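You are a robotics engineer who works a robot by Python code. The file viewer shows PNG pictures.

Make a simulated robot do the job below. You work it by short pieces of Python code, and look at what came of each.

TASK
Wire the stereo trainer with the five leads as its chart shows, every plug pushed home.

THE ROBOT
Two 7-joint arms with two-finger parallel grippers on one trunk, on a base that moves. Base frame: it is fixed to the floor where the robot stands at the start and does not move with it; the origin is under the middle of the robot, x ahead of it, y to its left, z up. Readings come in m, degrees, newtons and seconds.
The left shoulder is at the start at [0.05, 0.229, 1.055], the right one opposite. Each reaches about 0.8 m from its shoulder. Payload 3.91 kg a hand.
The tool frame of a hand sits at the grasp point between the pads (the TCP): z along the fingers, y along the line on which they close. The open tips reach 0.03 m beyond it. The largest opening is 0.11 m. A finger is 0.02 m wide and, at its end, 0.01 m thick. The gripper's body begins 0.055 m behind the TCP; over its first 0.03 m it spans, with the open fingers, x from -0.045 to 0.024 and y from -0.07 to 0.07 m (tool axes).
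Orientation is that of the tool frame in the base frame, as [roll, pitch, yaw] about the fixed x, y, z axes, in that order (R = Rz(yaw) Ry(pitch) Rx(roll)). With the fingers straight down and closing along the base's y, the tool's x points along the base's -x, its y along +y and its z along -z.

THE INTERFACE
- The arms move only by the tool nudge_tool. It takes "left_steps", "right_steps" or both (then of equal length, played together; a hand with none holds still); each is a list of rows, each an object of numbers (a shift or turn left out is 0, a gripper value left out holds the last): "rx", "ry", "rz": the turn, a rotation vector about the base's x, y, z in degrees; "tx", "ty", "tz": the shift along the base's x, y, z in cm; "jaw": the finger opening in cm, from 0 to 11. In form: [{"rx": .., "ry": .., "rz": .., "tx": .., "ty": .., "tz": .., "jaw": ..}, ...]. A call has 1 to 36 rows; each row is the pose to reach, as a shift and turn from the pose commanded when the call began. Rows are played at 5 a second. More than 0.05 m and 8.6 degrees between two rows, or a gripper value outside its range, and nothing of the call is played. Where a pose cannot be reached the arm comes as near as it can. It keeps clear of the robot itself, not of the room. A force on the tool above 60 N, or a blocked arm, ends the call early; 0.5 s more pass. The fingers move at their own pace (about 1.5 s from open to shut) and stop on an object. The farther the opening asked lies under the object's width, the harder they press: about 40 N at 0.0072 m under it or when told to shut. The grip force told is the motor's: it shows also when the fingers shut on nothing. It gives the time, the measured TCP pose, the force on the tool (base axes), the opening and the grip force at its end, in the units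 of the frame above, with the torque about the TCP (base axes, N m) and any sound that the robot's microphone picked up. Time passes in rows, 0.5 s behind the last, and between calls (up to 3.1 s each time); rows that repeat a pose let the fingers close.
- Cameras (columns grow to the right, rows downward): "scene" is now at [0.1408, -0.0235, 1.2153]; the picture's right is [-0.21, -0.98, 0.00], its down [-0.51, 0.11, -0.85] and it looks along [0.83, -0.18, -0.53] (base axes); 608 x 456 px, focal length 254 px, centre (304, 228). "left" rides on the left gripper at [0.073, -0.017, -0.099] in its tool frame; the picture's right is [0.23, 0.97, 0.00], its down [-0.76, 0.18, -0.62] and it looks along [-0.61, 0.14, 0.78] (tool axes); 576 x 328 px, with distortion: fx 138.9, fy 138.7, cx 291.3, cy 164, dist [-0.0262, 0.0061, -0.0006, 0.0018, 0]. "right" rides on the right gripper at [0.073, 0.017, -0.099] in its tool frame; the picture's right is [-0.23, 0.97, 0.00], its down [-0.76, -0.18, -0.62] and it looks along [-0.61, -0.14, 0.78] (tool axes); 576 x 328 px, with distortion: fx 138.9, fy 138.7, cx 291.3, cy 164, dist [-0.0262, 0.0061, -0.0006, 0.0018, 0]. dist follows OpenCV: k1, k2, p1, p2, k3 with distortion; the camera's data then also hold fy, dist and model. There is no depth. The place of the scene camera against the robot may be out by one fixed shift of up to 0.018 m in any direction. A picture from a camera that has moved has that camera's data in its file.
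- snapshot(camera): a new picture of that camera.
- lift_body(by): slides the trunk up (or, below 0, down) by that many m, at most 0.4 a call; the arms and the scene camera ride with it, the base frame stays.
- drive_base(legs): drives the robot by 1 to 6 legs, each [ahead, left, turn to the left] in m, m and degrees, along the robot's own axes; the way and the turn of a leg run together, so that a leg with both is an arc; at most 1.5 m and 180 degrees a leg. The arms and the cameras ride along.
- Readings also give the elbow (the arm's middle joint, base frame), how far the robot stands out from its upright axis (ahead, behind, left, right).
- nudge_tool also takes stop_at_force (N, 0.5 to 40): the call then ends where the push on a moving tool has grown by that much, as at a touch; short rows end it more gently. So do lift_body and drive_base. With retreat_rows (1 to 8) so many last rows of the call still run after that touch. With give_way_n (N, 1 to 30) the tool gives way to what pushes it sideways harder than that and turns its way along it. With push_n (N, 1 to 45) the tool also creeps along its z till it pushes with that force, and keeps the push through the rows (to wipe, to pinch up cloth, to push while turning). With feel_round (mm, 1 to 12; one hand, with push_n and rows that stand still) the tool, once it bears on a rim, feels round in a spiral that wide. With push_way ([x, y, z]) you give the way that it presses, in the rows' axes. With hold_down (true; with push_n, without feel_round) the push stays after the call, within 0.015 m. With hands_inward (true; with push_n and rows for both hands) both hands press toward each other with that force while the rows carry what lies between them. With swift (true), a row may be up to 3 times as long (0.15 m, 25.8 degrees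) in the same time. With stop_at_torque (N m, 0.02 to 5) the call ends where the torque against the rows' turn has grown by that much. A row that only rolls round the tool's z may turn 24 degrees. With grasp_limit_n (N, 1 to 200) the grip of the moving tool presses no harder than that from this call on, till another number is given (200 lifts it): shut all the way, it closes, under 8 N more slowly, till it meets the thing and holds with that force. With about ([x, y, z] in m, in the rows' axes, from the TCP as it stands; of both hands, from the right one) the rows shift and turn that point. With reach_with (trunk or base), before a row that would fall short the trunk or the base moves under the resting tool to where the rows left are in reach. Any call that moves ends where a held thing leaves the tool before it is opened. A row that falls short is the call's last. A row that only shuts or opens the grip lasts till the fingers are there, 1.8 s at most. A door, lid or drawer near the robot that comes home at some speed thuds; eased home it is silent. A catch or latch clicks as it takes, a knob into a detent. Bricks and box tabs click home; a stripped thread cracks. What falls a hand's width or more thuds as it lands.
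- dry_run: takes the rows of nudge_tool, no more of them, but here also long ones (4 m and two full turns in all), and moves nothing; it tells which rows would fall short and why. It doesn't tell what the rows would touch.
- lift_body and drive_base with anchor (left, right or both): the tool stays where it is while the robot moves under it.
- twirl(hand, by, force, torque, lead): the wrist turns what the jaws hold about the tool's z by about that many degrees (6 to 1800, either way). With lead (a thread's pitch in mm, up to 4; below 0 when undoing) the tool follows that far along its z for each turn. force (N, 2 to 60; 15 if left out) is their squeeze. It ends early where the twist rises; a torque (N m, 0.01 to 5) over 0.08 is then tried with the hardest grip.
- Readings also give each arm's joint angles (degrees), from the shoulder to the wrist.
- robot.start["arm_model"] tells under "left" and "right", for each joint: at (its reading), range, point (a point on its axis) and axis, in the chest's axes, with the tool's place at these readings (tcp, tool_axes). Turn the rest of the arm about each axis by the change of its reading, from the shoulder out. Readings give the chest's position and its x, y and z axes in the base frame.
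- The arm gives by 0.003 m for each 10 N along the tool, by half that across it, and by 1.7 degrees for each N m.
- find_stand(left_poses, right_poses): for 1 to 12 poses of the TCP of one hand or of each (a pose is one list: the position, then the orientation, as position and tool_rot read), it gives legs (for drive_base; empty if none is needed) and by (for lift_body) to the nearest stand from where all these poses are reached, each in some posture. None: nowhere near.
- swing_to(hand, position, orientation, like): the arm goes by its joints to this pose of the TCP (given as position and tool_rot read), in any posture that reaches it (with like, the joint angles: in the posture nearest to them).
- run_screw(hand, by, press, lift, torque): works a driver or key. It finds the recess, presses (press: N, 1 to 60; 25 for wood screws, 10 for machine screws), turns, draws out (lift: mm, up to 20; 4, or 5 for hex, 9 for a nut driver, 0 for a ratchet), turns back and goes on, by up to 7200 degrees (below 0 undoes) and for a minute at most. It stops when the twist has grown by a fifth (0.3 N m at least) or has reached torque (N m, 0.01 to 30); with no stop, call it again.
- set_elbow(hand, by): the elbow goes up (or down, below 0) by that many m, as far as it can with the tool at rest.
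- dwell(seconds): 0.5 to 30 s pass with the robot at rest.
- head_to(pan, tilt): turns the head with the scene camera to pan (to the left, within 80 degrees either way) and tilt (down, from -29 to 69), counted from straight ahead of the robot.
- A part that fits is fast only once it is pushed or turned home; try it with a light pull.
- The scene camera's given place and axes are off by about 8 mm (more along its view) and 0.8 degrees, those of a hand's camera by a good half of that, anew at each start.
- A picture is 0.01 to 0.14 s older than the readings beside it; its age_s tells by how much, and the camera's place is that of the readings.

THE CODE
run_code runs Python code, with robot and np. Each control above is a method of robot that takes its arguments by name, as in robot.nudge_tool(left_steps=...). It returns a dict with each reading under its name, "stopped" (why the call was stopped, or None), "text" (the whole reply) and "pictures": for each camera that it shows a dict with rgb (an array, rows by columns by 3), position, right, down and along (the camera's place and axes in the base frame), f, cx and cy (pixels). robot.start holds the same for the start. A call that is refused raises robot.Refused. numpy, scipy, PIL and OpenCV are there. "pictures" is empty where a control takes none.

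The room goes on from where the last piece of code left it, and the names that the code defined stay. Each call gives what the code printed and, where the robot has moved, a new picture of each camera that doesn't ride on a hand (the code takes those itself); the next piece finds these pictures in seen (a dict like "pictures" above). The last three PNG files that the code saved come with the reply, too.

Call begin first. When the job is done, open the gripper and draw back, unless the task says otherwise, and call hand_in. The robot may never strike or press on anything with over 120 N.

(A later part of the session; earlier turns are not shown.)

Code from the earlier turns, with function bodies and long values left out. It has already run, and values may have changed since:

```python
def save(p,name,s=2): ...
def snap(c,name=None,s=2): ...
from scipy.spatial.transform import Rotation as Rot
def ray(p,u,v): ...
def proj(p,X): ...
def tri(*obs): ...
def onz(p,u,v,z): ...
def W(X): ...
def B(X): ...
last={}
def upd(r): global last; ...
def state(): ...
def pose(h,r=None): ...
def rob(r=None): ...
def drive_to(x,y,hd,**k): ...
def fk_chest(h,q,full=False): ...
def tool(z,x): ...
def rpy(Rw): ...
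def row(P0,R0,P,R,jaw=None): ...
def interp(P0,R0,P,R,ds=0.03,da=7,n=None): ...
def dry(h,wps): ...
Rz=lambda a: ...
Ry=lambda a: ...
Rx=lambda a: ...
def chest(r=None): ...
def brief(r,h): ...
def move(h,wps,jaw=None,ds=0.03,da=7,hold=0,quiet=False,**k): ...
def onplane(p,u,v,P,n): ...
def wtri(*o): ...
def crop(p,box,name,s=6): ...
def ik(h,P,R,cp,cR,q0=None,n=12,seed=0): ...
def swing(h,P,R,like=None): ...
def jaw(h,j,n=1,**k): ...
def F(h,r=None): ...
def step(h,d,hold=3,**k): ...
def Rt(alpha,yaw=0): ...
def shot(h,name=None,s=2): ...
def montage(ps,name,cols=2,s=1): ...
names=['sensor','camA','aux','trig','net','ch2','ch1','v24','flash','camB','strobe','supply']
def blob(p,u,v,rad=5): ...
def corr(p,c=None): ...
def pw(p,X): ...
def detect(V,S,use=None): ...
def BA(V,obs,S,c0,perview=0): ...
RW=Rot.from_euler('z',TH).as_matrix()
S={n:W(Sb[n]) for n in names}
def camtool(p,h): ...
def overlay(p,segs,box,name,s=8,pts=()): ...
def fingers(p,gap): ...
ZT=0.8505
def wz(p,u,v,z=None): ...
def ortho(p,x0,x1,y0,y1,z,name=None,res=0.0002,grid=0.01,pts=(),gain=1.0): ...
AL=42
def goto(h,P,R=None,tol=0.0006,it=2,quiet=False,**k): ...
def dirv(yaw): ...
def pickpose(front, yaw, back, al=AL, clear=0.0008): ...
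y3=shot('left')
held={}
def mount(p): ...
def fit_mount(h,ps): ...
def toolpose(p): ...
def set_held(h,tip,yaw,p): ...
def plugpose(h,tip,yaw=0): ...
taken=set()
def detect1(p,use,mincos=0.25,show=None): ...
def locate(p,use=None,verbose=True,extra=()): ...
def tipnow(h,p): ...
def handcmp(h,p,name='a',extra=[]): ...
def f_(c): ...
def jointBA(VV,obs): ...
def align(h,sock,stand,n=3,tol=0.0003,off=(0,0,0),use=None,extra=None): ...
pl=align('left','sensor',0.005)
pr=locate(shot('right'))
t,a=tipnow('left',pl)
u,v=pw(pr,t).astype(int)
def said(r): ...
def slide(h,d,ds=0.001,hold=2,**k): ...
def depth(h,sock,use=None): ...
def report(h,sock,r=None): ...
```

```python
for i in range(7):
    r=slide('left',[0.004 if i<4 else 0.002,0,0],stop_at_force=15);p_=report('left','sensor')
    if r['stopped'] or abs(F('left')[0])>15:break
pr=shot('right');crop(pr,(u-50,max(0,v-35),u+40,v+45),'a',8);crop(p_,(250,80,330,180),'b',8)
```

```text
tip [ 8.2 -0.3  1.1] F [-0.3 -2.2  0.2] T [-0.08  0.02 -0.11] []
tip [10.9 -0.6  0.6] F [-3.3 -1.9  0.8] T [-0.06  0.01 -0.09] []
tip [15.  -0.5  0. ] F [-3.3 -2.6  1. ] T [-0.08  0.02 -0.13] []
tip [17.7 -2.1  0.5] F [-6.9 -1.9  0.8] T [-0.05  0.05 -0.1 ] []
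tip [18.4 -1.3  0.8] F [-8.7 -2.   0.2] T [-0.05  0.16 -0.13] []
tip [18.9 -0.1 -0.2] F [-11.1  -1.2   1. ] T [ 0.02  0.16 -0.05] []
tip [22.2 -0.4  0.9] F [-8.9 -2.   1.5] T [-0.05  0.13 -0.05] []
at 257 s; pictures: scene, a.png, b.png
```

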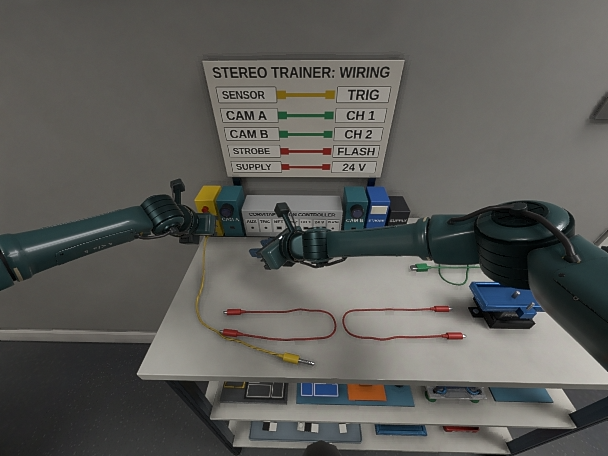

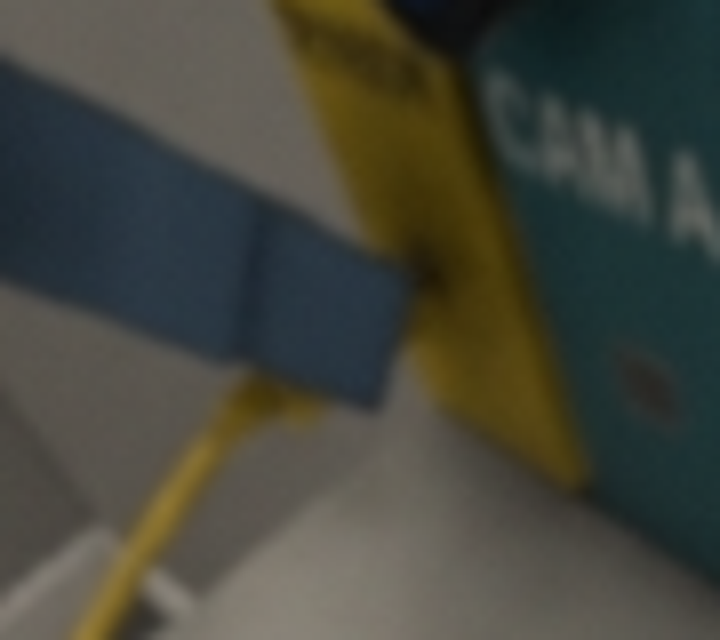

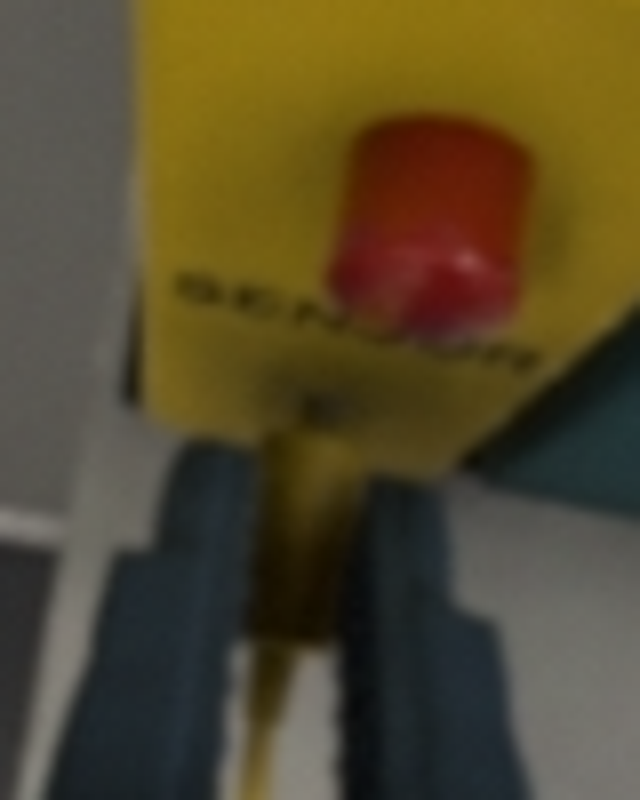

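```python
for i in range(6):
    r=slide('left',[0.002,0,0],stop_at_force=15);p_=report('left','sensor')
    if r['stopped'] or abs(F('left')[0])>19:break
pr=shot('right');crop(pr,(u-50,max(0,v-35),u+40,v+45),'a',8);crop(p_,(250,80,330,180),'b',8)
```

```text
tip [24.1 -1.1  1.4] F [-9.5 -3.   0.4] T [-0.07  0.16 -0.11] []
tip [26.4 -0.1  2. ] F [-9.6 -2.7  0.9] T [-0.08  0.14 -0.12] []
tip [29.8 -0.7  0.1] F [-9.8 -2.3  1.3] T [-0.05  0.17 -0.09] ['heard: snap']
tip [29.8 -0.9  1.3] F [-12.2  -2.3   0.6] T [-0.05  0.2  -0.09] []
tip [30.  -0.6 -0.2] F [-17.1  -2.2   1.4] T [-0.09  0.26 -0.06] []
tip [29.9 -0.6  0.2] F [-21.9  -2.1   1.4] T [-0.05  0.33 -0.02] []
at 264 s; pictures: scene, a.png, b.png
```

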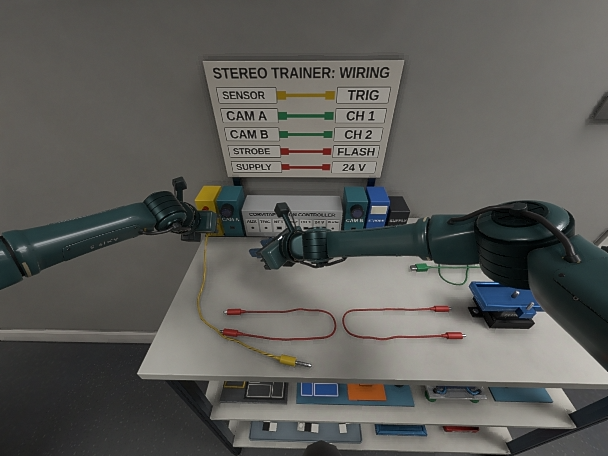

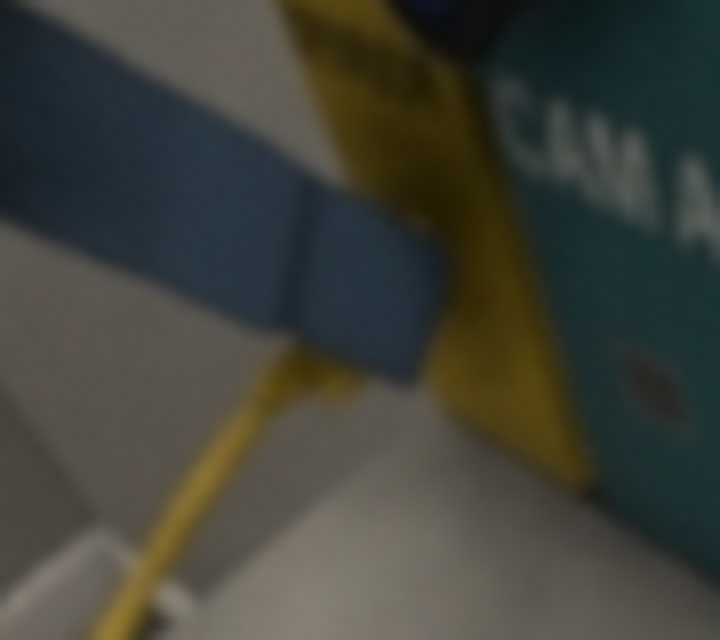

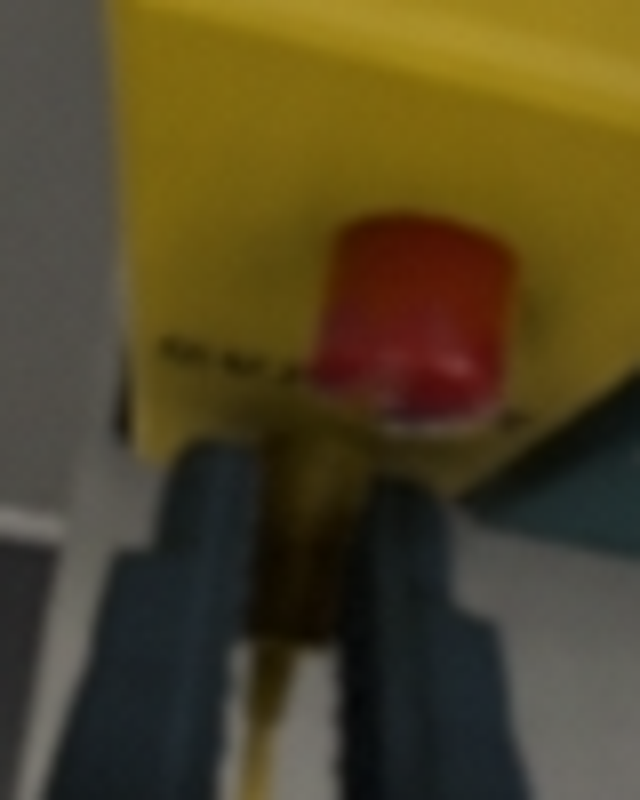

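```python
def release(h,gap=2.4):
    for i in range(4):
        f=F(h)
        if np.linalg.norm(f)<3:break
        d=np.clip(f*0.00033,-0.008,0.008);slide(h,d,ds=0.002,hold=3)
    print('relaxed',F(h).round(1))
    jaw(h,gap,4)
    P,R=pose(h)
    move(h,[(P+[-0.012,0,0.022],R),(P+[-0.06,0,0.05],R)],ds=0.008,stop_at_force=5)
release('left');taken.add('sensor')
print(chest()[0])
p_=shot('left','a')
move('right',[([0.25,-0.40,0.96],Rt(45,30)),([0.2,-0.55,1.0],Rt(42,30))])
sc=shot('scene');crop(sc,(130,170,400,390),'b',4)
```

```text
relaxed [-1.1 -0.9 -0.9]
left t=267 stop: None P [ 0.344  -0.0179  0.9131] z [ 0.67 -0.01 -0.74] x [0.74 0.   0.67] F [-0.1 -0.1 -0.1] gap 0.0244 gf 0.1 q [73.8, 43.3, -89.9, 78.8, -132.2, 44.7, 51.7]
   >> left joints allow a turn about the tool's z of: [260.0, -160.0]
left t=271 stop: None P [ 0.2835 -0.0196  0.9632] z [ 0.68 -0.01 -0.74] x [0.74 0.   0.68] F [ 0.3 -0.6  0.3] gap 0.0244 gf 0.1 q [79.3, 54.3, -90.7, 99.3, -132.8, 53.7, 57.9]
   >> left joints allow a turn about the tool's z of: [260.0, -160.0]
[-0.3016 -0.303   1.1862]
right t=274 stop: None P [ 0.1967 -0.5513  0.9969] z [ 0.58  0.34 -0.74] x [0.64 0.37 0.67] F [ 0.  -0.6  0.4] gap 0.0303 gf 0.1 q [105.4, 72.0, -118.3, 118.6, -111.9, 36.4, 29.3]
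   >> right joints allow a turn about the tool's z of: [140.0, -210.0]
at 274 s; pictures: scene, a.png, b.png
```

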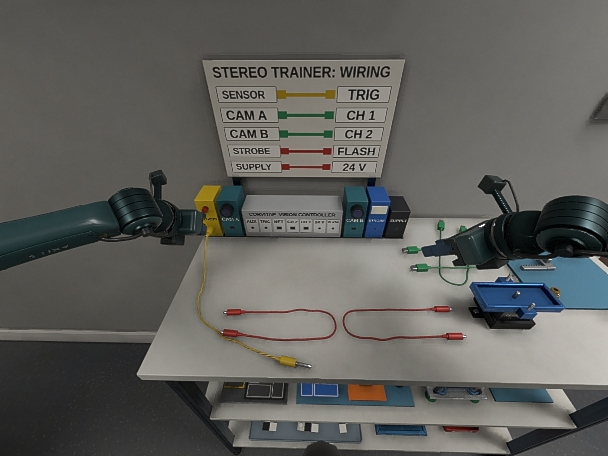

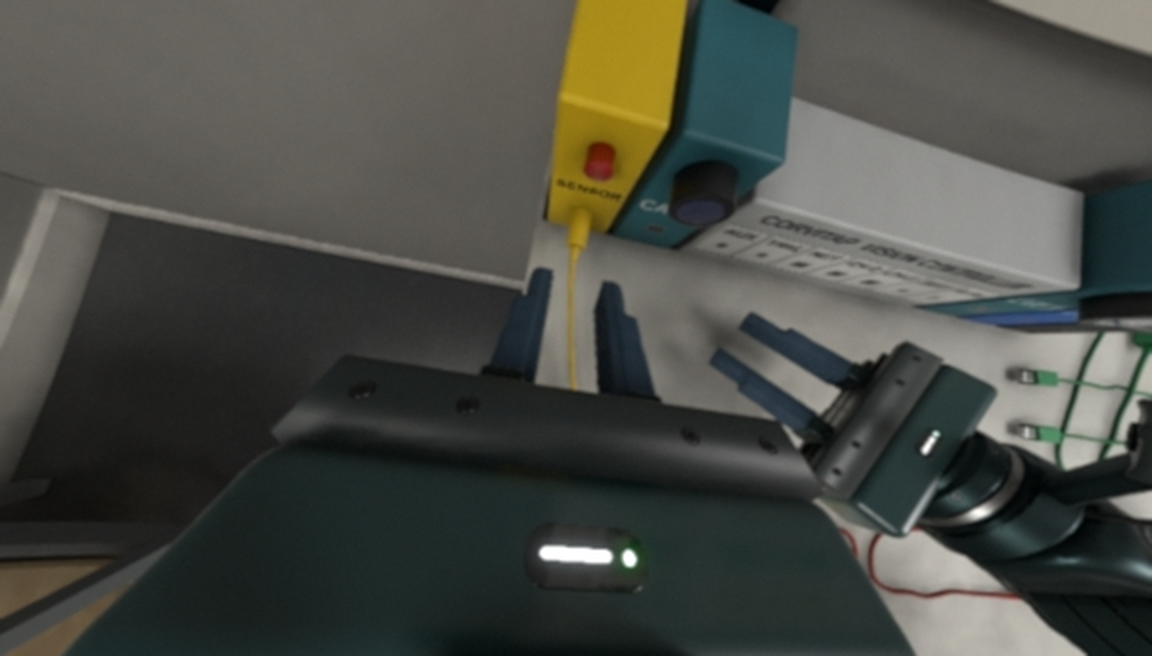

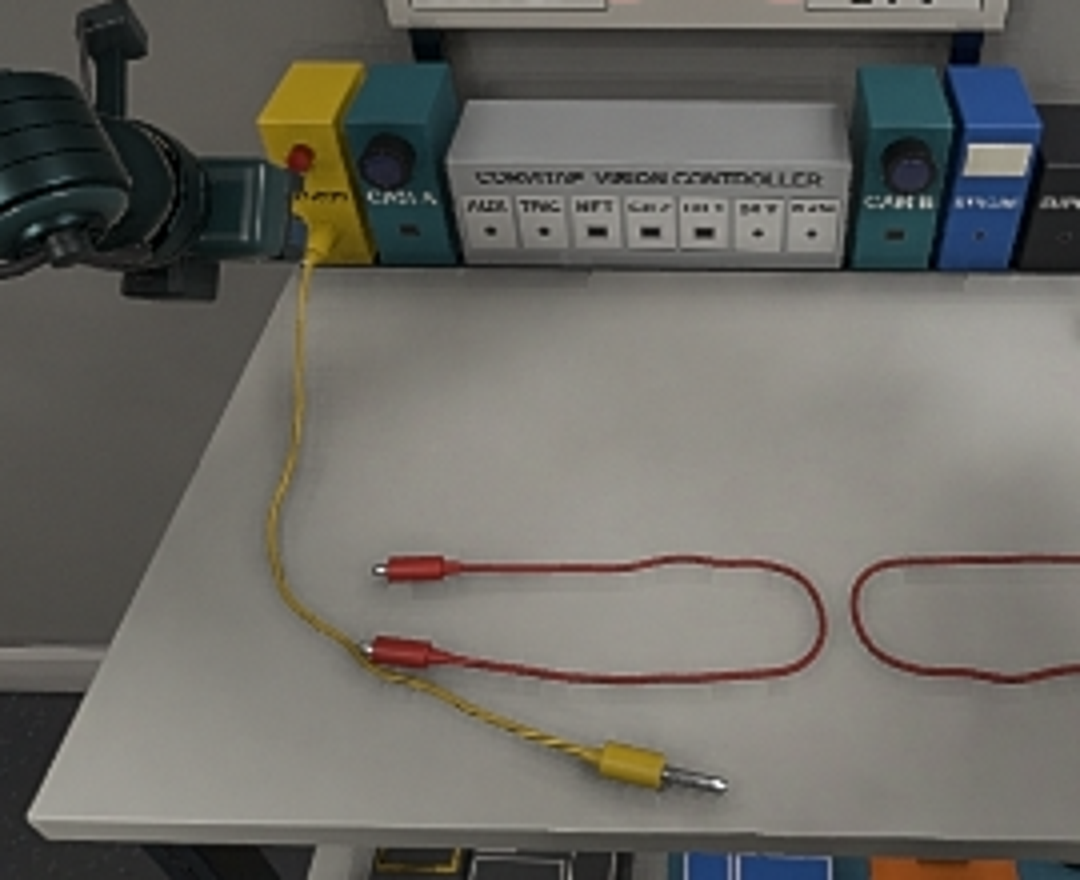

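```python
wp=[([0.18,-0.12,0.96],Rt(AL,-45)),([0.04,-0.24,0.91],Rt(AL,-100))]
dry('left',wp+[([0.04,-0.24,0.88],Rt(AL,-100))])
move('left',wp,jaw=2.6,hold=2)
state();y1=shot('left')
ortho(y1,-0.01,0.09,-0.33,-0.20,ZT+0.0068,'a',res=0.00012);
```

```text
every row is in reach
left t=278 stop: None P [ 0.0408 -0.2404  0.9092] z [-0.11 -0.66 -0.74] x [-0.13 -0.73  0.67] F [-0.3 -0.2 -0.2] gap 0.0257 gf 0.1 q [72.7, 48.4, -97.8, 117.0, -81.1, 43.0, -45.6]
   >> left joints allow a turn about the tool's z of: [120.0, -270.0]
at 278 s; pictures: scene, a.png
```

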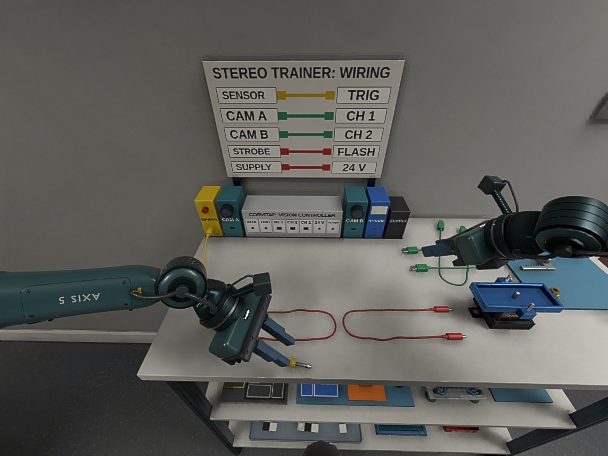

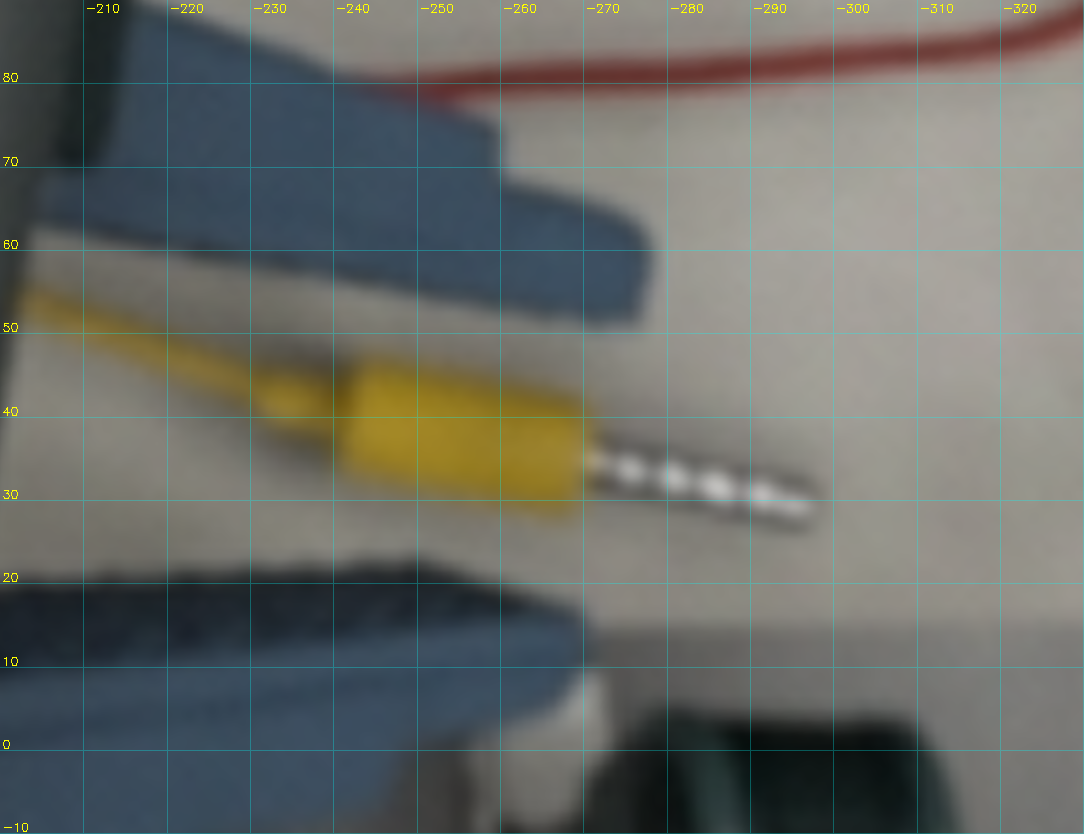

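```python
def pick(h,front,yaw,back,al=AL,gap=2.5,zax=0.0068,clear=0.0008,name='a'):
    Pp,Rp=pickpose(front,yaw,back,al,clear)
    goto(h,Pp+[0,0,0.02],Rp,jaw=gap,it=0,quiet=True)
    move(h,[(Pp+[0,0,0.004],Rp)],ds=0.004,hold=2,quiet=True,stop_at_force=5)
    state();P1,R1=toolpose(shot(h));P2,_=pose(h);P1=0.6*P1+0.4*P2
    r=slide(h,Pp-P1,stop_at_force=5);print(said(r),F(h).round(1))
    jaw(h,0,3)
    state();p=shot(h);P1,R1=toolpose(p);P2,_=pose(h)
    print('pose err',((P1-Pp)*1000).round(1),((P2-Pp)*1000).round(1))
    c=np.array(front)
    ortho(p,c[0]-0.04,c[0]+0.04,c[1]-0.045,c[1]+0.045,ZT+zax,name,res=0.0001)
    return p
y3=pick('left',[0.0348,-0.2703],-101.4,0.021)
```

```text
[] [-0.  -0.2  0.4]
left t=284 stop: None P [ 0.0407 -0.2387  0.8815] z [-0.14 -0.66 -0.74] x [-0.14 -0.73  0.67] F [ 0.   0.1 -0.1] gap 0.0136 gf 40.5 q [71.7, 47.2, -100.3, 114.2, -79.1, 41.6, -50.4]
   >> left joints allow a turn about the tool's z of: [120.0, -280.0]
pose err [-0.8 -0.7  0.5] [-0.7 -1.4  1.2]
at 285 s; pictures: scene, a.png
```

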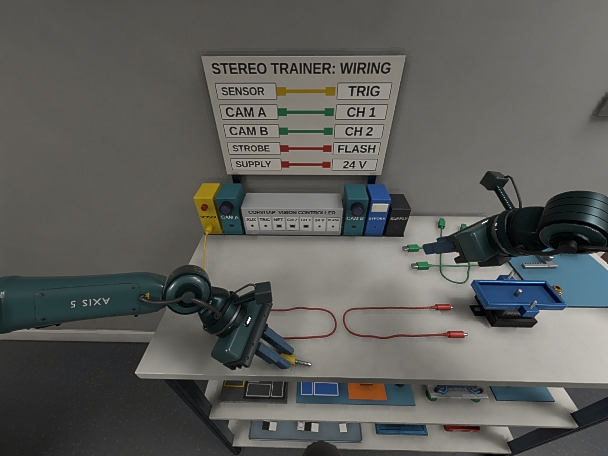

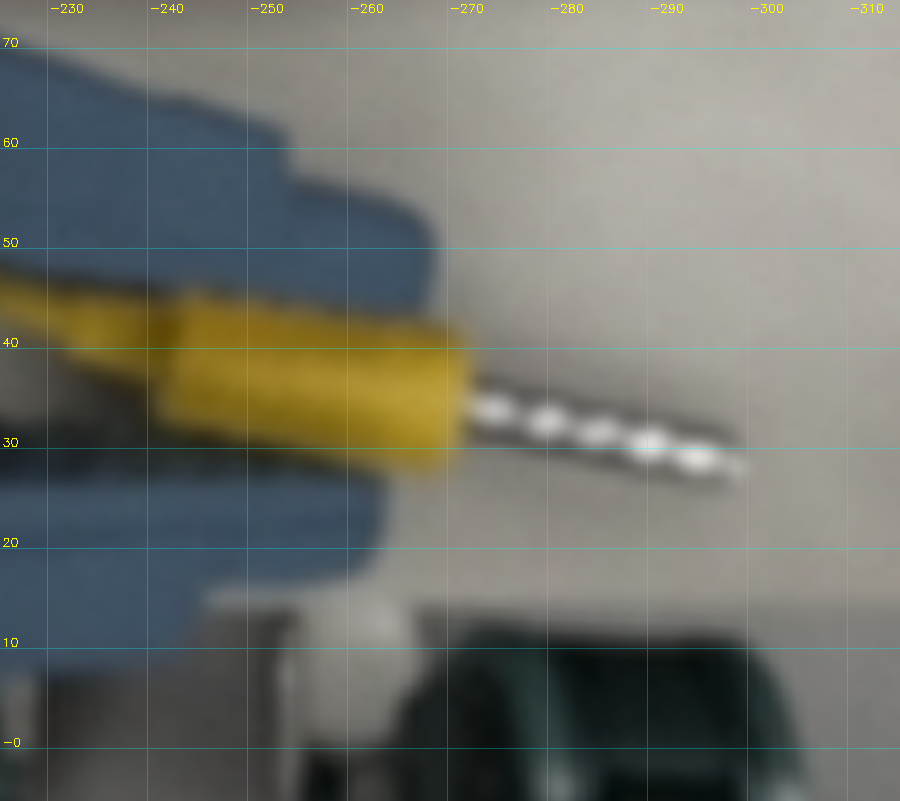

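```python
set_held('left',[0.0287,-0.2995,ZT+0.0068],-101.4,y3)
P,R=pose('left')
move('left',[(P+[-0.01,0.01,0.03],R),(P+[-0.005,0.04,0.08],Rt(AL,-90)),(P+[0.05,0.08,0.13],Rt(AL,-60))],ds=0.015)
sc=shot('scene');crop(sc,(130,170,400,390),'b',4)
```

```text
tip in tool [30.6852 -0.4581 59.4201] alpha 42.08899888427354 side 0.013128085159502438
left t=288 stop: None P [ 0.0896 -0.1591  1.0097] z [ 0.34 -0.58 -0.74] x [ 0.37 -0.64  0.67] F [ 0.  -0.4 -0.1] gap 0.0136 gf 40.1 q [88.8, 67.0, -95.5, 131.7, -98.1, 43.3, 4.8]
   >> left joints allow a turn about the tool's z of: [170.0, -170.0]
at 288 s; pictures: scene, b.png
```

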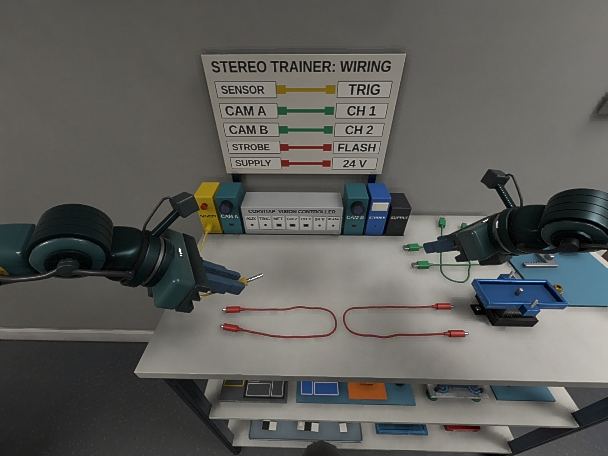

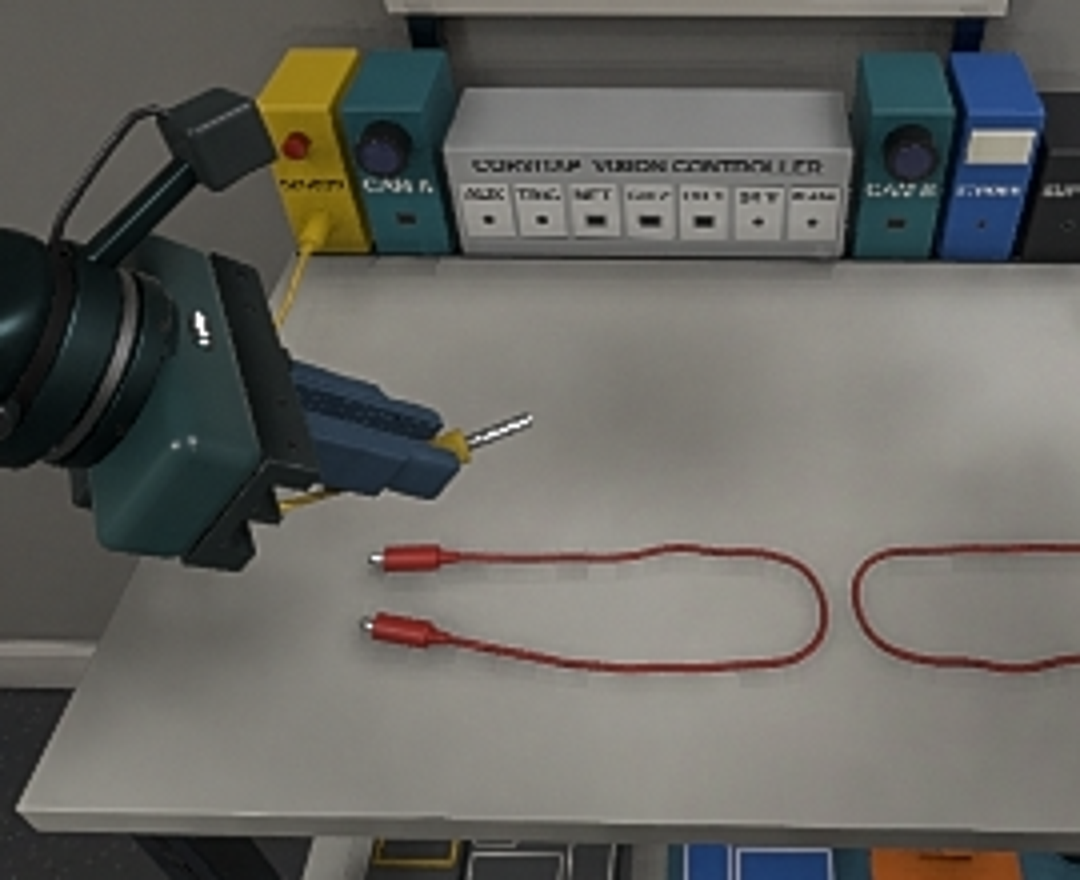

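```python
P,R=plugpose('left',S['trig']+[-0.02,0,0])
move('left',[([0.19,-0.19,0.98],Rt(AL,-20)),(P+[-0.02,0,0.015],R),(P,R)],ds=0.02,hold=2)
pl=align('left','trig',0.015,n=1)
save(pl,'b');handcmp('left',pl,extra=[S['trig']])
```

```text
left t=291 stop: None P [ 0.2933 -0.17    0.9141] z [ 0.67 -0.01 -0.74] x [0.74 0.   0.67] F [ 0.6 -0.  -0.4] gap 0.0136 gf 39.3 q [74.1, 30.9, -92.0, 91.5, -144.5, 62.9, 73.5]
   >> left joints allow a turn about the tool's z of: [280.0, -130.0]
loc ['camA', 'aux', 'trig', 'net', 'ch2', 'ch1', 'v24', 'flash'] shift [-0.49 -0.04 -0.78] res [-0.03  0.02  0.06 -0.05 -0.06 -0.03  0.05  0.1  -0.05  0.04  0.1   0.07  0.04 -0.04 -0.15 -0.06]
tip err mm [-4.58  0.81  0.37] rot err [ 0.25 -0.3   0.17]
tip err mm [ 0.09  0.18 -0.24]
at 292 s; pictures: scene, b.png, a.png
```

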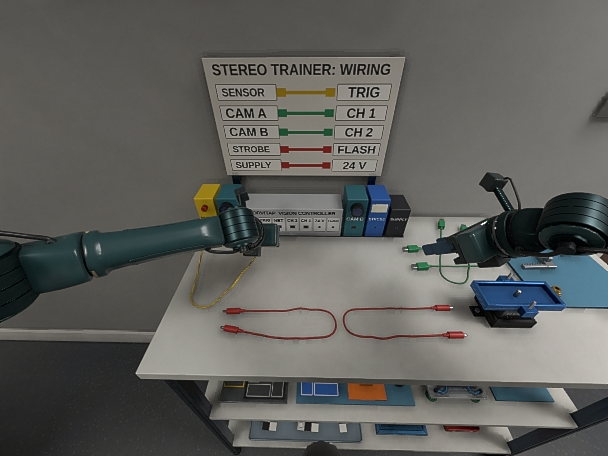

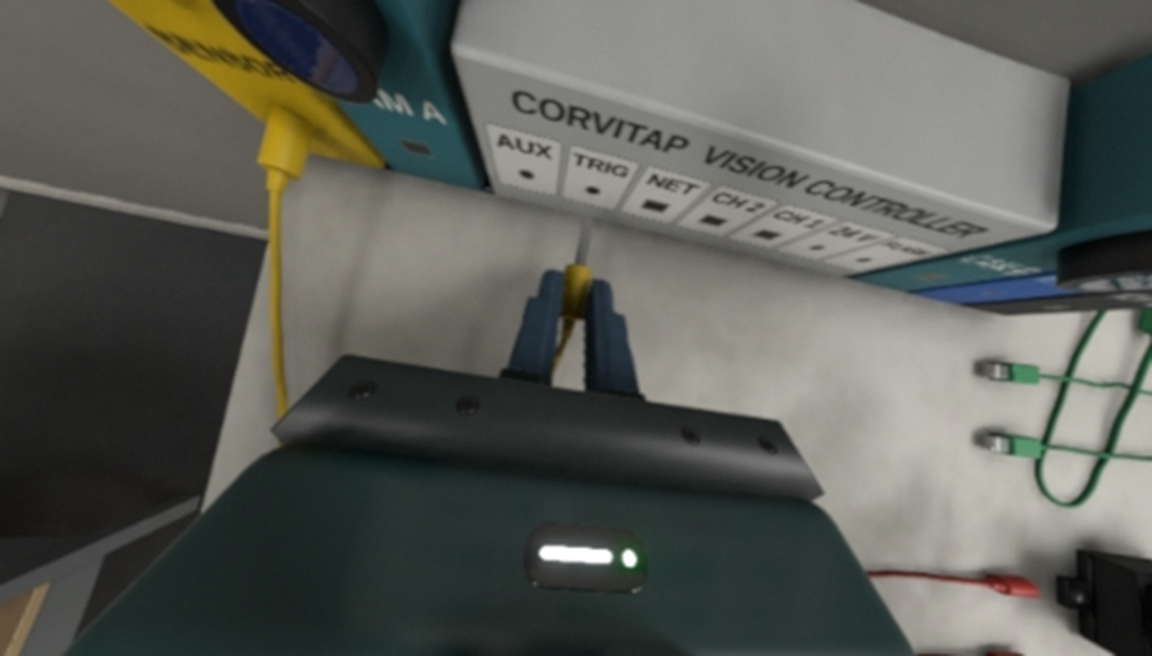

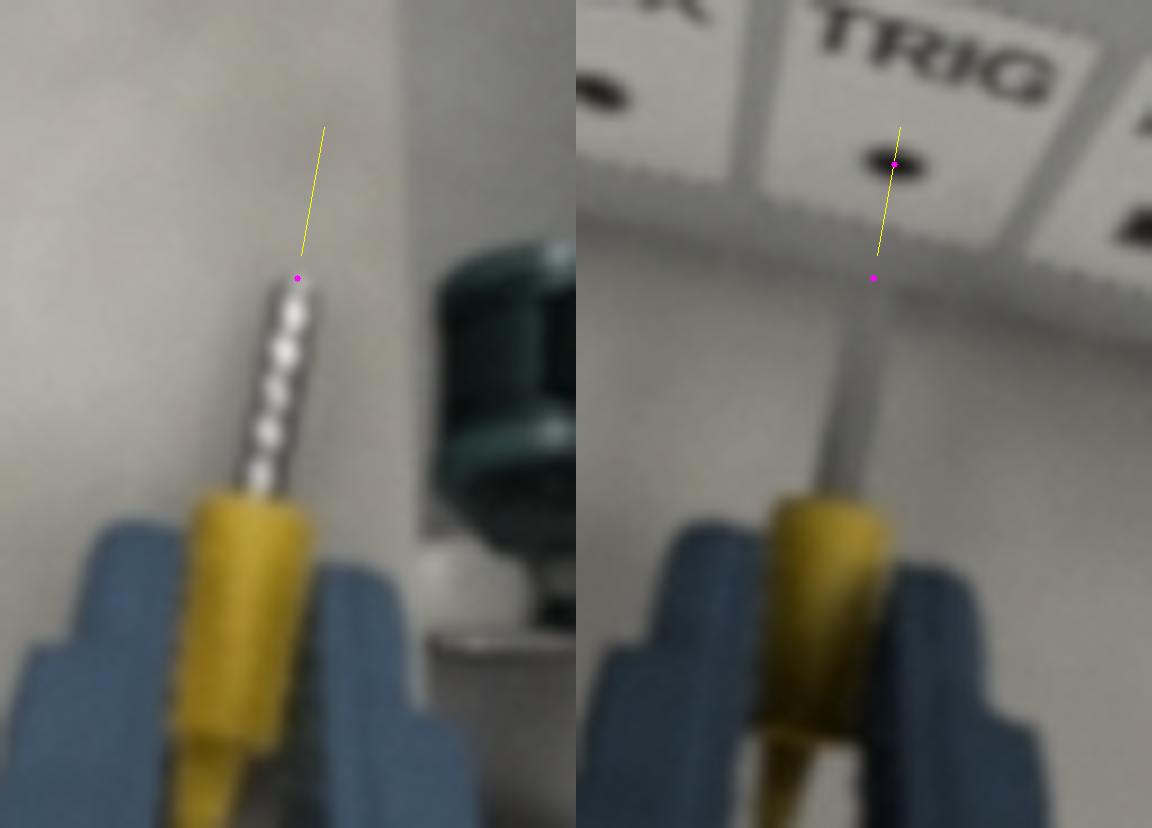

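```python
def enter(h,sock,n=4,ds=0.0022,fmax=5):
    for i in range(n):
        r=slide(h,[ds,0,0],stop_at_force=8);p=report(h,sock)
        if r['stopped'] or abs(F(h)[0])>fmax:return False,p
    return True,p
def home(h,sock,n=25,ds=0.003,fend=21):
    snapd=False
    for i in range(n):
        f=F(h);lat=np.clip(f[1:]*0.00012,-0.0004,0.0004)*(np.abs(f[1:])>1)
        r=slide(h,[ds if not snapd else 0.0015,lat[0],lat[1]],stop_at_force=15);p=report(h,sock)
        if any('heard' in s_ for s_ in said(r)):snapd=True
        if r['stopped'] or abs(F(h)[0])>fend:break
    return p
oth=lambda s:[n for n in names if n!=s]
pl=align('left','trig',0.004,n=2,off=(0,-0.0003,0.0002),use=oth('trig'))
ok,p_=enter('left','trig')
if ok: p_=home('left','trig')
crop(p_,(250,80,330,180),'b',8)
```

```text
loc ['camA', 'aux', 'net', 'ch2', 'ch1', 'v24', 'flash'] shift [ 1.33  0.53 -0.4 ] res [ 0.05  0.01  0.01 -0.08 -0.07 -0.   -0.09  0.03  0.03 -0.01  0.   -0.03  0.02  0.03]
tip err mm [-10.96   0.61  -0.38] rot err [ 0.23 -0.17  0.17]
tip err mm [0.43 0.41 0.02] rot err [ 0.24 -0.15  0.19]
tip err mm [0.38 0.44 0.01]
tip [-1.7 -1.4  1.1] F [-0. -0.  0.] T [ 0.03  0.01 -0.03] []
tip [ 0.2 -0.3  0.9] F [ 0.2 -0.  -0. ] T [0.01 0.01 0.01] []
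tip [ 1.9 -1.   0.6] F [-0.1  0.   0.2] T [-0.01  0.04 -0.01] []
tip [ 3.9  0.  -0. ] F [-0.8 -0.  -1.1] T [0.02 0.05 0.04] []
tip [ 6.8 -0.  -0.3] F [-1.5  2.3 -2.3] T [0.04 0.19 0.13] []
tip [10.7  0.1 -0.3] F [-1.3  1.7 -1.8] T [0.04 0.07 0.1 ] []
tip [12.3  0.  -0.6] F [-3.5  1.4 -0.6] T [-0.01  0.07  0.08] []
tip [15.   0.2  0.1] F [-2.6  0.7 -0.4] T [0.03 0.09 0.06] []
tip [18.3 -0.6 -1.7] F [-3.   0.5 -0.3] T [-0.02  0.08  0.04] []
tip [19.2  0.2 -0.2] F [-6.4  2.   0.8] T [0.04 0.14 0.08] []
tip [20.5  0.1  0. ] F [-11.3   2.1   1.1] T [0.05 0.21 0.11] []
tip [24.2  0.  -0.1] F [-9.4  1.8  0.5] T [0.05 0.19 0.12] []
tip [27.3 -0.2  0. ] F [-9.   1.4  0.3] T [0.07 0.22 0.09] []
tip [30.1 -0.2  0.8] F [-9.6  0.2  0.1] T [0.   0.21 0.05] ['heard: snap']
tip [30.6 -0.1  0.7] F [-10.3   0.7   0.1] T [0.04 0.21 0.06] []
tip [30.6 -0.   0.9] F [-14.2   1.1   0.3] T [0.01 0.21 0.09] []
tip [30.6 -0.1  0.9] F [-18.6   0.6   0.8] T [0.03 0.21 0.11] []
tip [31.1  0.2 -1.1] F [-22.8   0.9   1.8] T [0.01 0.32 0.07] []
at 318 s; pictures: scene, b.png
```

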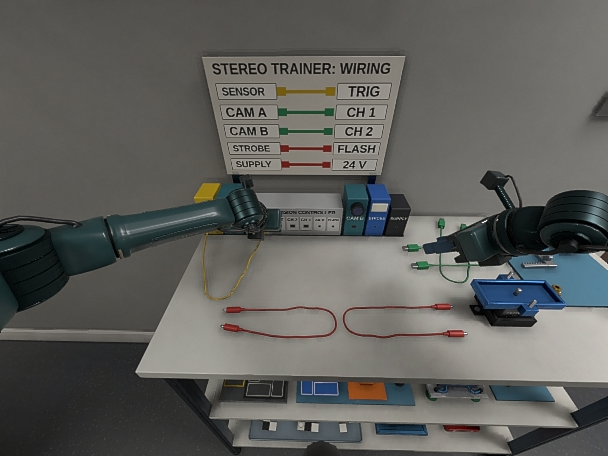

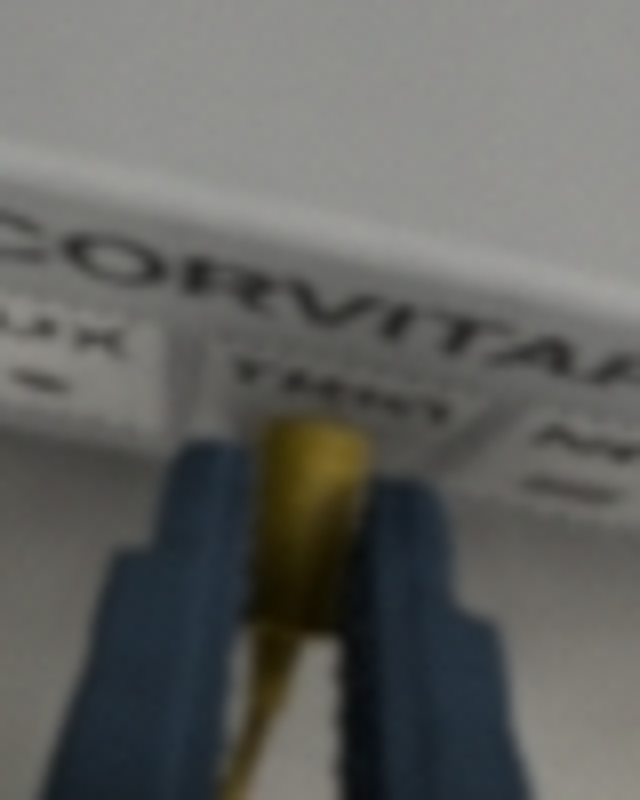

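```python
release('left');taken.add('trig')
move('left',[([0.15,-0.05,1.03],Rt(AL,-20))])
state();cp,cR=chest();print(cp)
for st in [(-0.28,-0.50,0),(-0.28,-0.55,0),(-0.29,-0.45,10),(-0.29,-0.40,20)]:
    print(st)
    for P,R in [([0.33,-0.61,0.88],Rt(42,90)),([0.27,-0.61,0.88],Rt(42,90)),([0.40,-0.73,0.88],Rt(42,-15)),([0.42,-0.67,0.88],Rt(42,-15)),([0.35,-0.28,0.912],Rt(42,0))]:
        print('  ',P,ik('right',P,R,np.array([st[0],st[1],1.17]),Rz(st[2]),q0=[80,40,-90,80,-110,50,30],n=1))
```

```text
relaxed [-1.4 -1.7 -1.4]
left t=322 stop: None P [ 0.3448 -0.169   0.9137] z [ 0.67 -0.01 -0.75] x [0.75 0.   0.67] F [ 0.  -0.3 -0.1] gap 0.0244 gf 0.0 q [76.0, 25.3, -92.1, 77.3, -138.9, 56.6, 66.3]
   >> left joints allow a turn about the tool's z of: [270.0, -130.0]
left t=325 stop: None P [ 0.2841 -0.1697  0.9635] z [ 0.67 -0.01 -0.75] x [0.75 0.   0.67] F [-0.3 -0.1  0.2] gap 0.0244 gf 0.0 q [80.2, 33.2, -91.4, 97.3, -138.6, 67.4, 72.7]
   >> left joints allow a turn about the tool's z of: [280.0, -130.0]
left t=327 stop: None P [ 0.1503 -0.0499  1.0307] z [ 0.64 -0.23 -0.74] x [ 0.69 -0.26  0.68] F [0.1 0.1 0.9] gap 0.0244 gf 0.1 q [87.4, 74.3, -89.7, 129.8, -119.5, 54.9, 42.9]
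   >> left joints allow a turn about the tool's z of: [220.0, -130.0]
[-0.3005 -0.3036  1.1828]
(-0.28, -0.5, 0)
   [0.33, -0.61, 0.88] [(array([ 70.,  22., -77.,  45., -65.,  69., -80.]), 43, array([ 0.05, -0.83,  1.07]))]
   [0.27, -0.61, 0.88] [(array([ 65.,  35., -76.,  70., -70.,  62., -68.]), 53, array([ 0.01, -0.89,  1.06]))]
   [0.4, -0.73, 0.88] [(array([  80.,   29., -102.,   67., -135.,   53.,   76.]), 29, array([ 0.05, -0.86,  1.12]))]
   [0.42, -0.67, 0.88] [(array([  81.,   18., -104.,   57., -132.,   53.,   76.]), 32, array([ 0.07, -0.8 ,  1.12]))]
   [0.35, -0.28, 0.912] []
(-0.28, -0.55, 0)
   [0.33, -0.61, 0.88] [(array([ 70.,  17., -77.,  44., -67.,  66., -76.]), 40, array([ 0.06, -0.85,  1.07]))]
   [0.27, -0.61, 0.88] [(array([ 66.,  29., -77.,  70., -74.,  60., -63.]), 52, array([ 0.03, -0.91,  1.06]))]
   [0.4, -0.73, 0.88] [(array([  81.,   22., -104.,   65., -135.,   55.,   80.]), 29, array([ 0.06, -0.88,  1.12]))]
   [0.42, -0.67, 0.88] [(array([  81.,   10., -105.,   52., -130.,   55.,   78.]), 33, array([ 0.07, -0.81,  1.12]))]
   [0.35, -0.28, 0.912] []
(-0.29, -0.45, 10)
   [0.33, -0.61, 0.88] [(array([ 66.,  44., -74.,  57., -62.,  68., -81.]), 47, array([ 0.05, -0.83,  1.08]))]
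   [0.27, -0.61, 0.88] [(array([ 59.,  55., -70.,  78., -66.,  62., -72.]), 53, array([ 0.01, -0.88,  1.08]))]
   [0.4, -0.73, 0.88] [(array([  75.,   51.,  -94.,   77., -138.,   52.,   73.]), 26, array([ 0.04, -0.86,  1.11]))]
   [0.42, -0.67, 0.88] [(array([  78.,   41.,  -99.,   71., -136.,   54.,   77.]), 28, array([ 0.07, -0.81,  1.12]))]
   [0.35, -0.28, 0.912] [(array([  82.,  -12., -104.,   41., -128.,   62.,   80.]), 11, array([ 0.08, -0.53,  1.12]))]
(-0.29, -0.4, 20)
   [0.33, -0.61, 0.88] [(array([ 56.,  65., -67.,  65., -56.,  68., -85.]), 47, array([ 0.05, -0.81,  1.09]))]
   [0.27, -0.61, 0.88] [(array([ 45.,  75., -61.,  84., -56.,  60., -81.]), 55, array([ 0.01, -0.85,  1.11]))]
   [0.4, -0.73, 0.88] [(array([  59.,   72.,  -77.,   85., -139.,   49.,   69.]), 25, array([ 0.03, -0.84,  1.12]))]
   [0.42, -0.67, 0.88] [(array([  68.,   64.,  -87.,   82., -140.,   53.,   75.]), 24, array([ 0.06, -0.8 ,  1.11]))]
   [0.35, -0.28, 0.912] [(array([  87.,   15., -107.,   73., -132.,   68.,   94.]), 32, array([ 0.14, -0.55,  1.15]))]
at 328 s; pictures: scene
```

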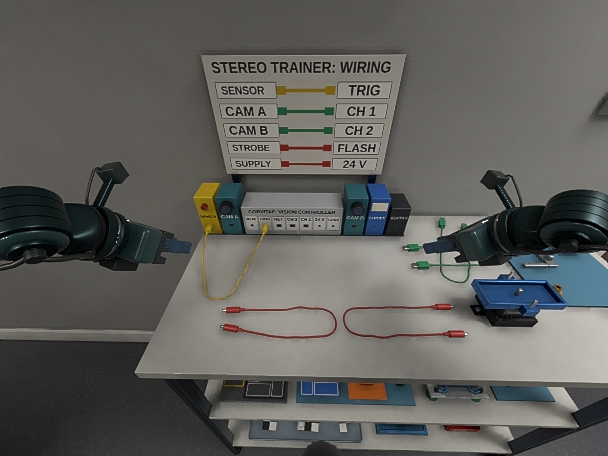

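```python
move('left',[([0.12,0.03,1.05],None)])
drive_to(-0.30,-0.35,15,stop_at_force=15)
robot.head_to(pan=-20,tilt=42)
state();print(pose('right')[0])
wp=[([0.27,-0.57,0.99],Rt(AL,70)),([0.285,-0.605,0.93],Rt(AL,90))]
dry('right',wp)
move('right',wp,jaw=3.0,hold=2)
state();g1=shot('right','a')
ortho(g1,0.23,0.37,-0.68,-0.51,ZT+0.007,'b',res=0.00015);
```

```text
left t=329 stop: None P [0.1211 0.0299 1.0502] z [ 0.64 -0.23 -0.74] x [ 0.69 -0.25  0.68] F [-0.3  0.3  0.5] gap 0.0244 gf 0.1 q [88.2, 90.9, -86.5, 129.7, -103.9, 51.1, 22.2]
   >> left joints allow a turn about the tool's z of: [190.0, -150.0]
drive None (array([-0.3   , -0.3472]), np.float64(15.349999999999998))
[ 0.2417 -0.4723  0.9975]
every row is in reach
right t=336 stop: None P [ 0.2855 -0.6066  0.9295] z [-0.    0.67 -0.74] x [-0.    0.74  0.67] F [0.1 0.1 0.2] gap 0.0303 gf 0.1 q [90.2, 68.2, -112.7, 70.2, -36.1, 64.2, -93.4]
   >> right joints allow a turn about the tool's z of: [270.0, -80.0]
at 336 s; pictures: scene, a.png, b.png
```

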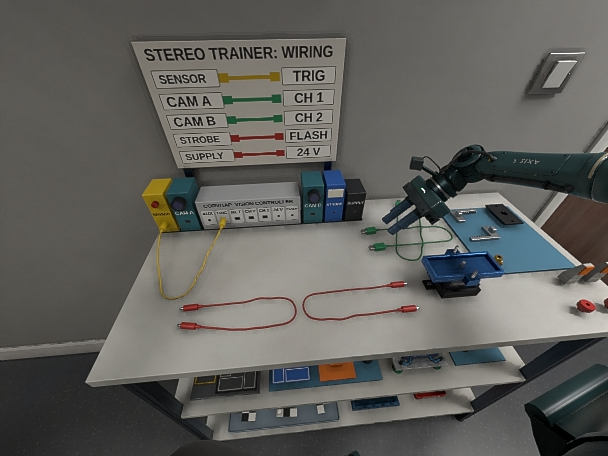

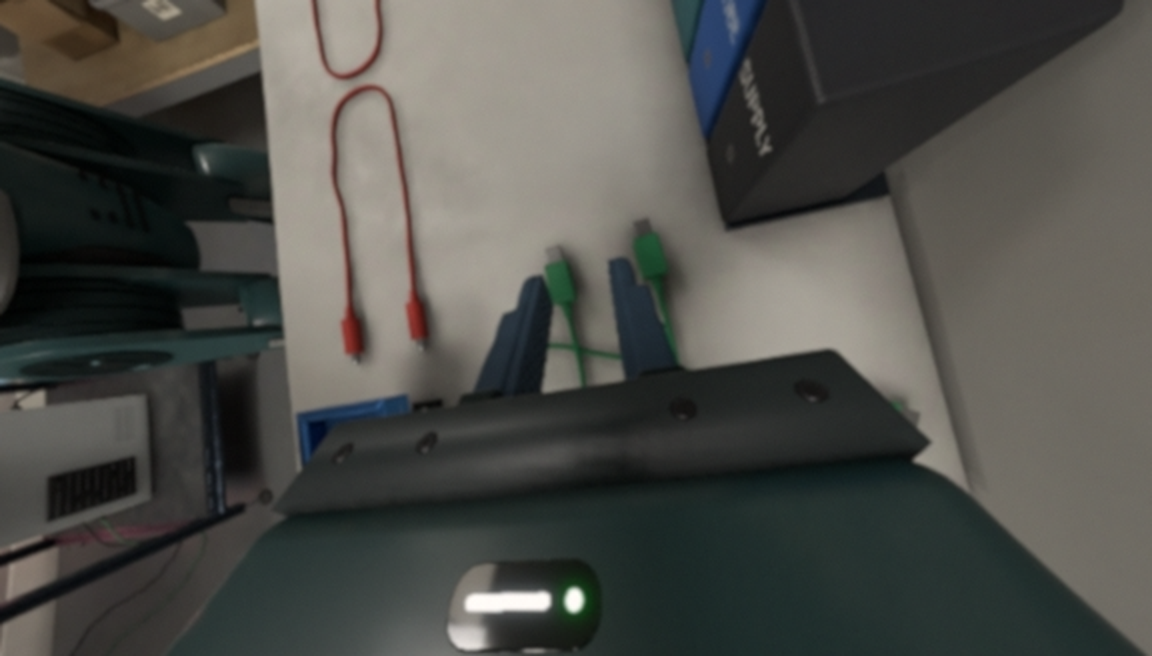

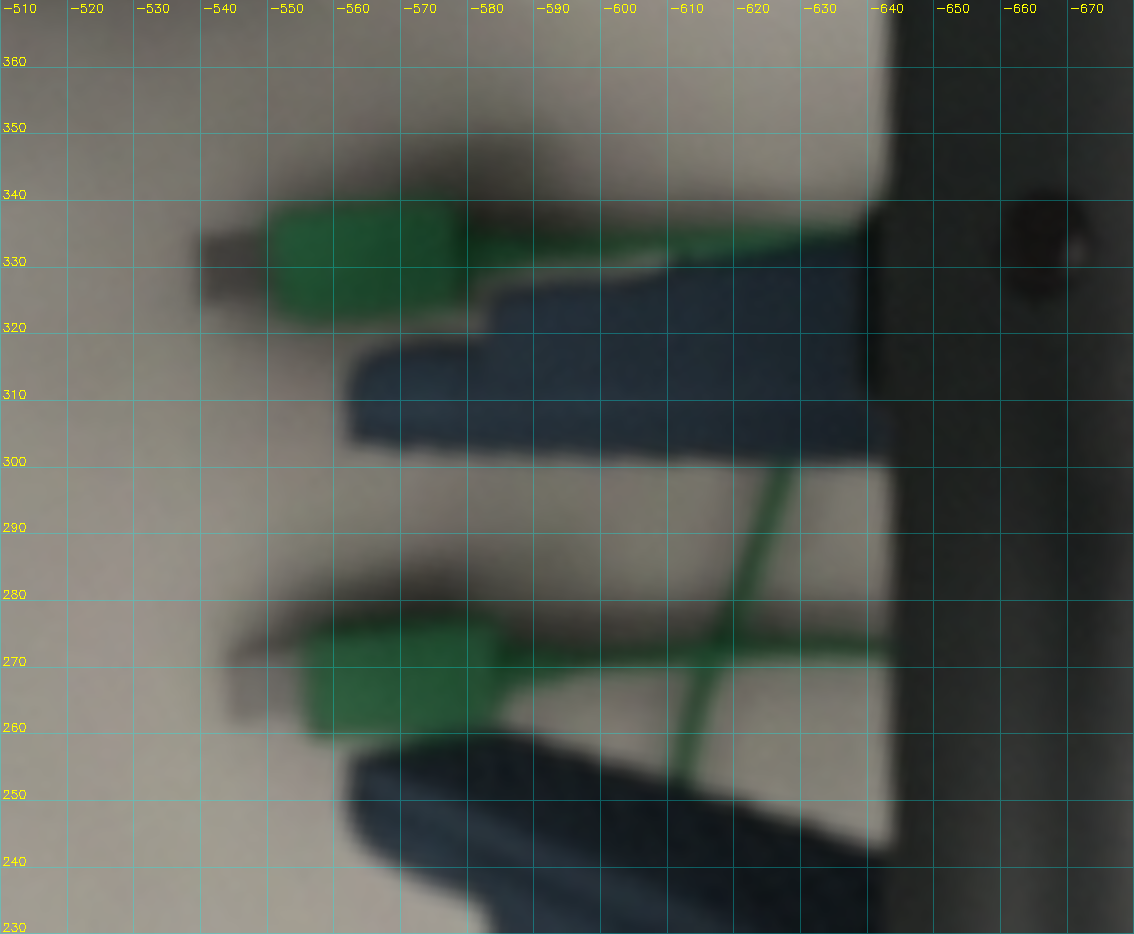

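```python
move('right',[([0.23,-0.57,0.92],Rt(45,45)),([0.19,-0.535,0.885],Rt(55,0))],jaw=8,hold=2)
state();g2=shot('right')
move('right',[([0.235,-0.49,0.89],Rt(45,-15))],hold=2)
state();g3=shot('right')
def around(p,X,name,w=40,hh=30,s=10):
    u,v=pw(p,X).astype(int);box=(max(0,u-w),max(0,v-hh),u+w,v+hh);crop(p,box,name,s);print(box);return box
around(g2,[0.295,-0.562,0.857],'a',50,45);around(g3,[0.295,-0.562,0.857],'b',50,55)
```

```text
right t=342 stop: None P [ 0.2029 -0.5447  0.8953] z [ 0.77  0.17 -0.62] x [0.6  0.16 0.79] F [ 0.  -0.4 -0.3] gap 0.0802 gf 0.1 q [-12.8, 23.5, 7.1, 128.4, -164.2, 64.2, 11.7]
   >> right hand out of reach, approached as far as the arm can: row 13 (row 13: joint 5 at its end (1 is at the shoulder); short by 0.011 m and 7.0 degrees)
   >> right joints allow a turn about the tool's z of: [180.0, -190.0]
right t=342 stop: None P [ 0.203  -0.5447  0.8951] z [ 0.77  0.17 -0.62] x [0.6  0.16 0.78] F [-0.4  0.2  0.6] gap 0.0802 gf 0.1 q [-12.8, 23.6, 7.1, 128.3, -164.0, 64.2, 11.6]
   >> right hand out of reach, approached as far as the arm can: row 1 (row 1: joint 5 at its end (1 is at the shoulder); short by 0.012 m and 6.0 degrees)
   >> right joints allow a turn about the tool's z of: [180.0, -190.0]
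(np.int64(266), np.int64(49), np.int64(366), np.int64(139))
(np.int64(266), np.int64(39), np.int64(366), np.int64(149))
at 343 s; pictures: scene, a.png, b.png
```

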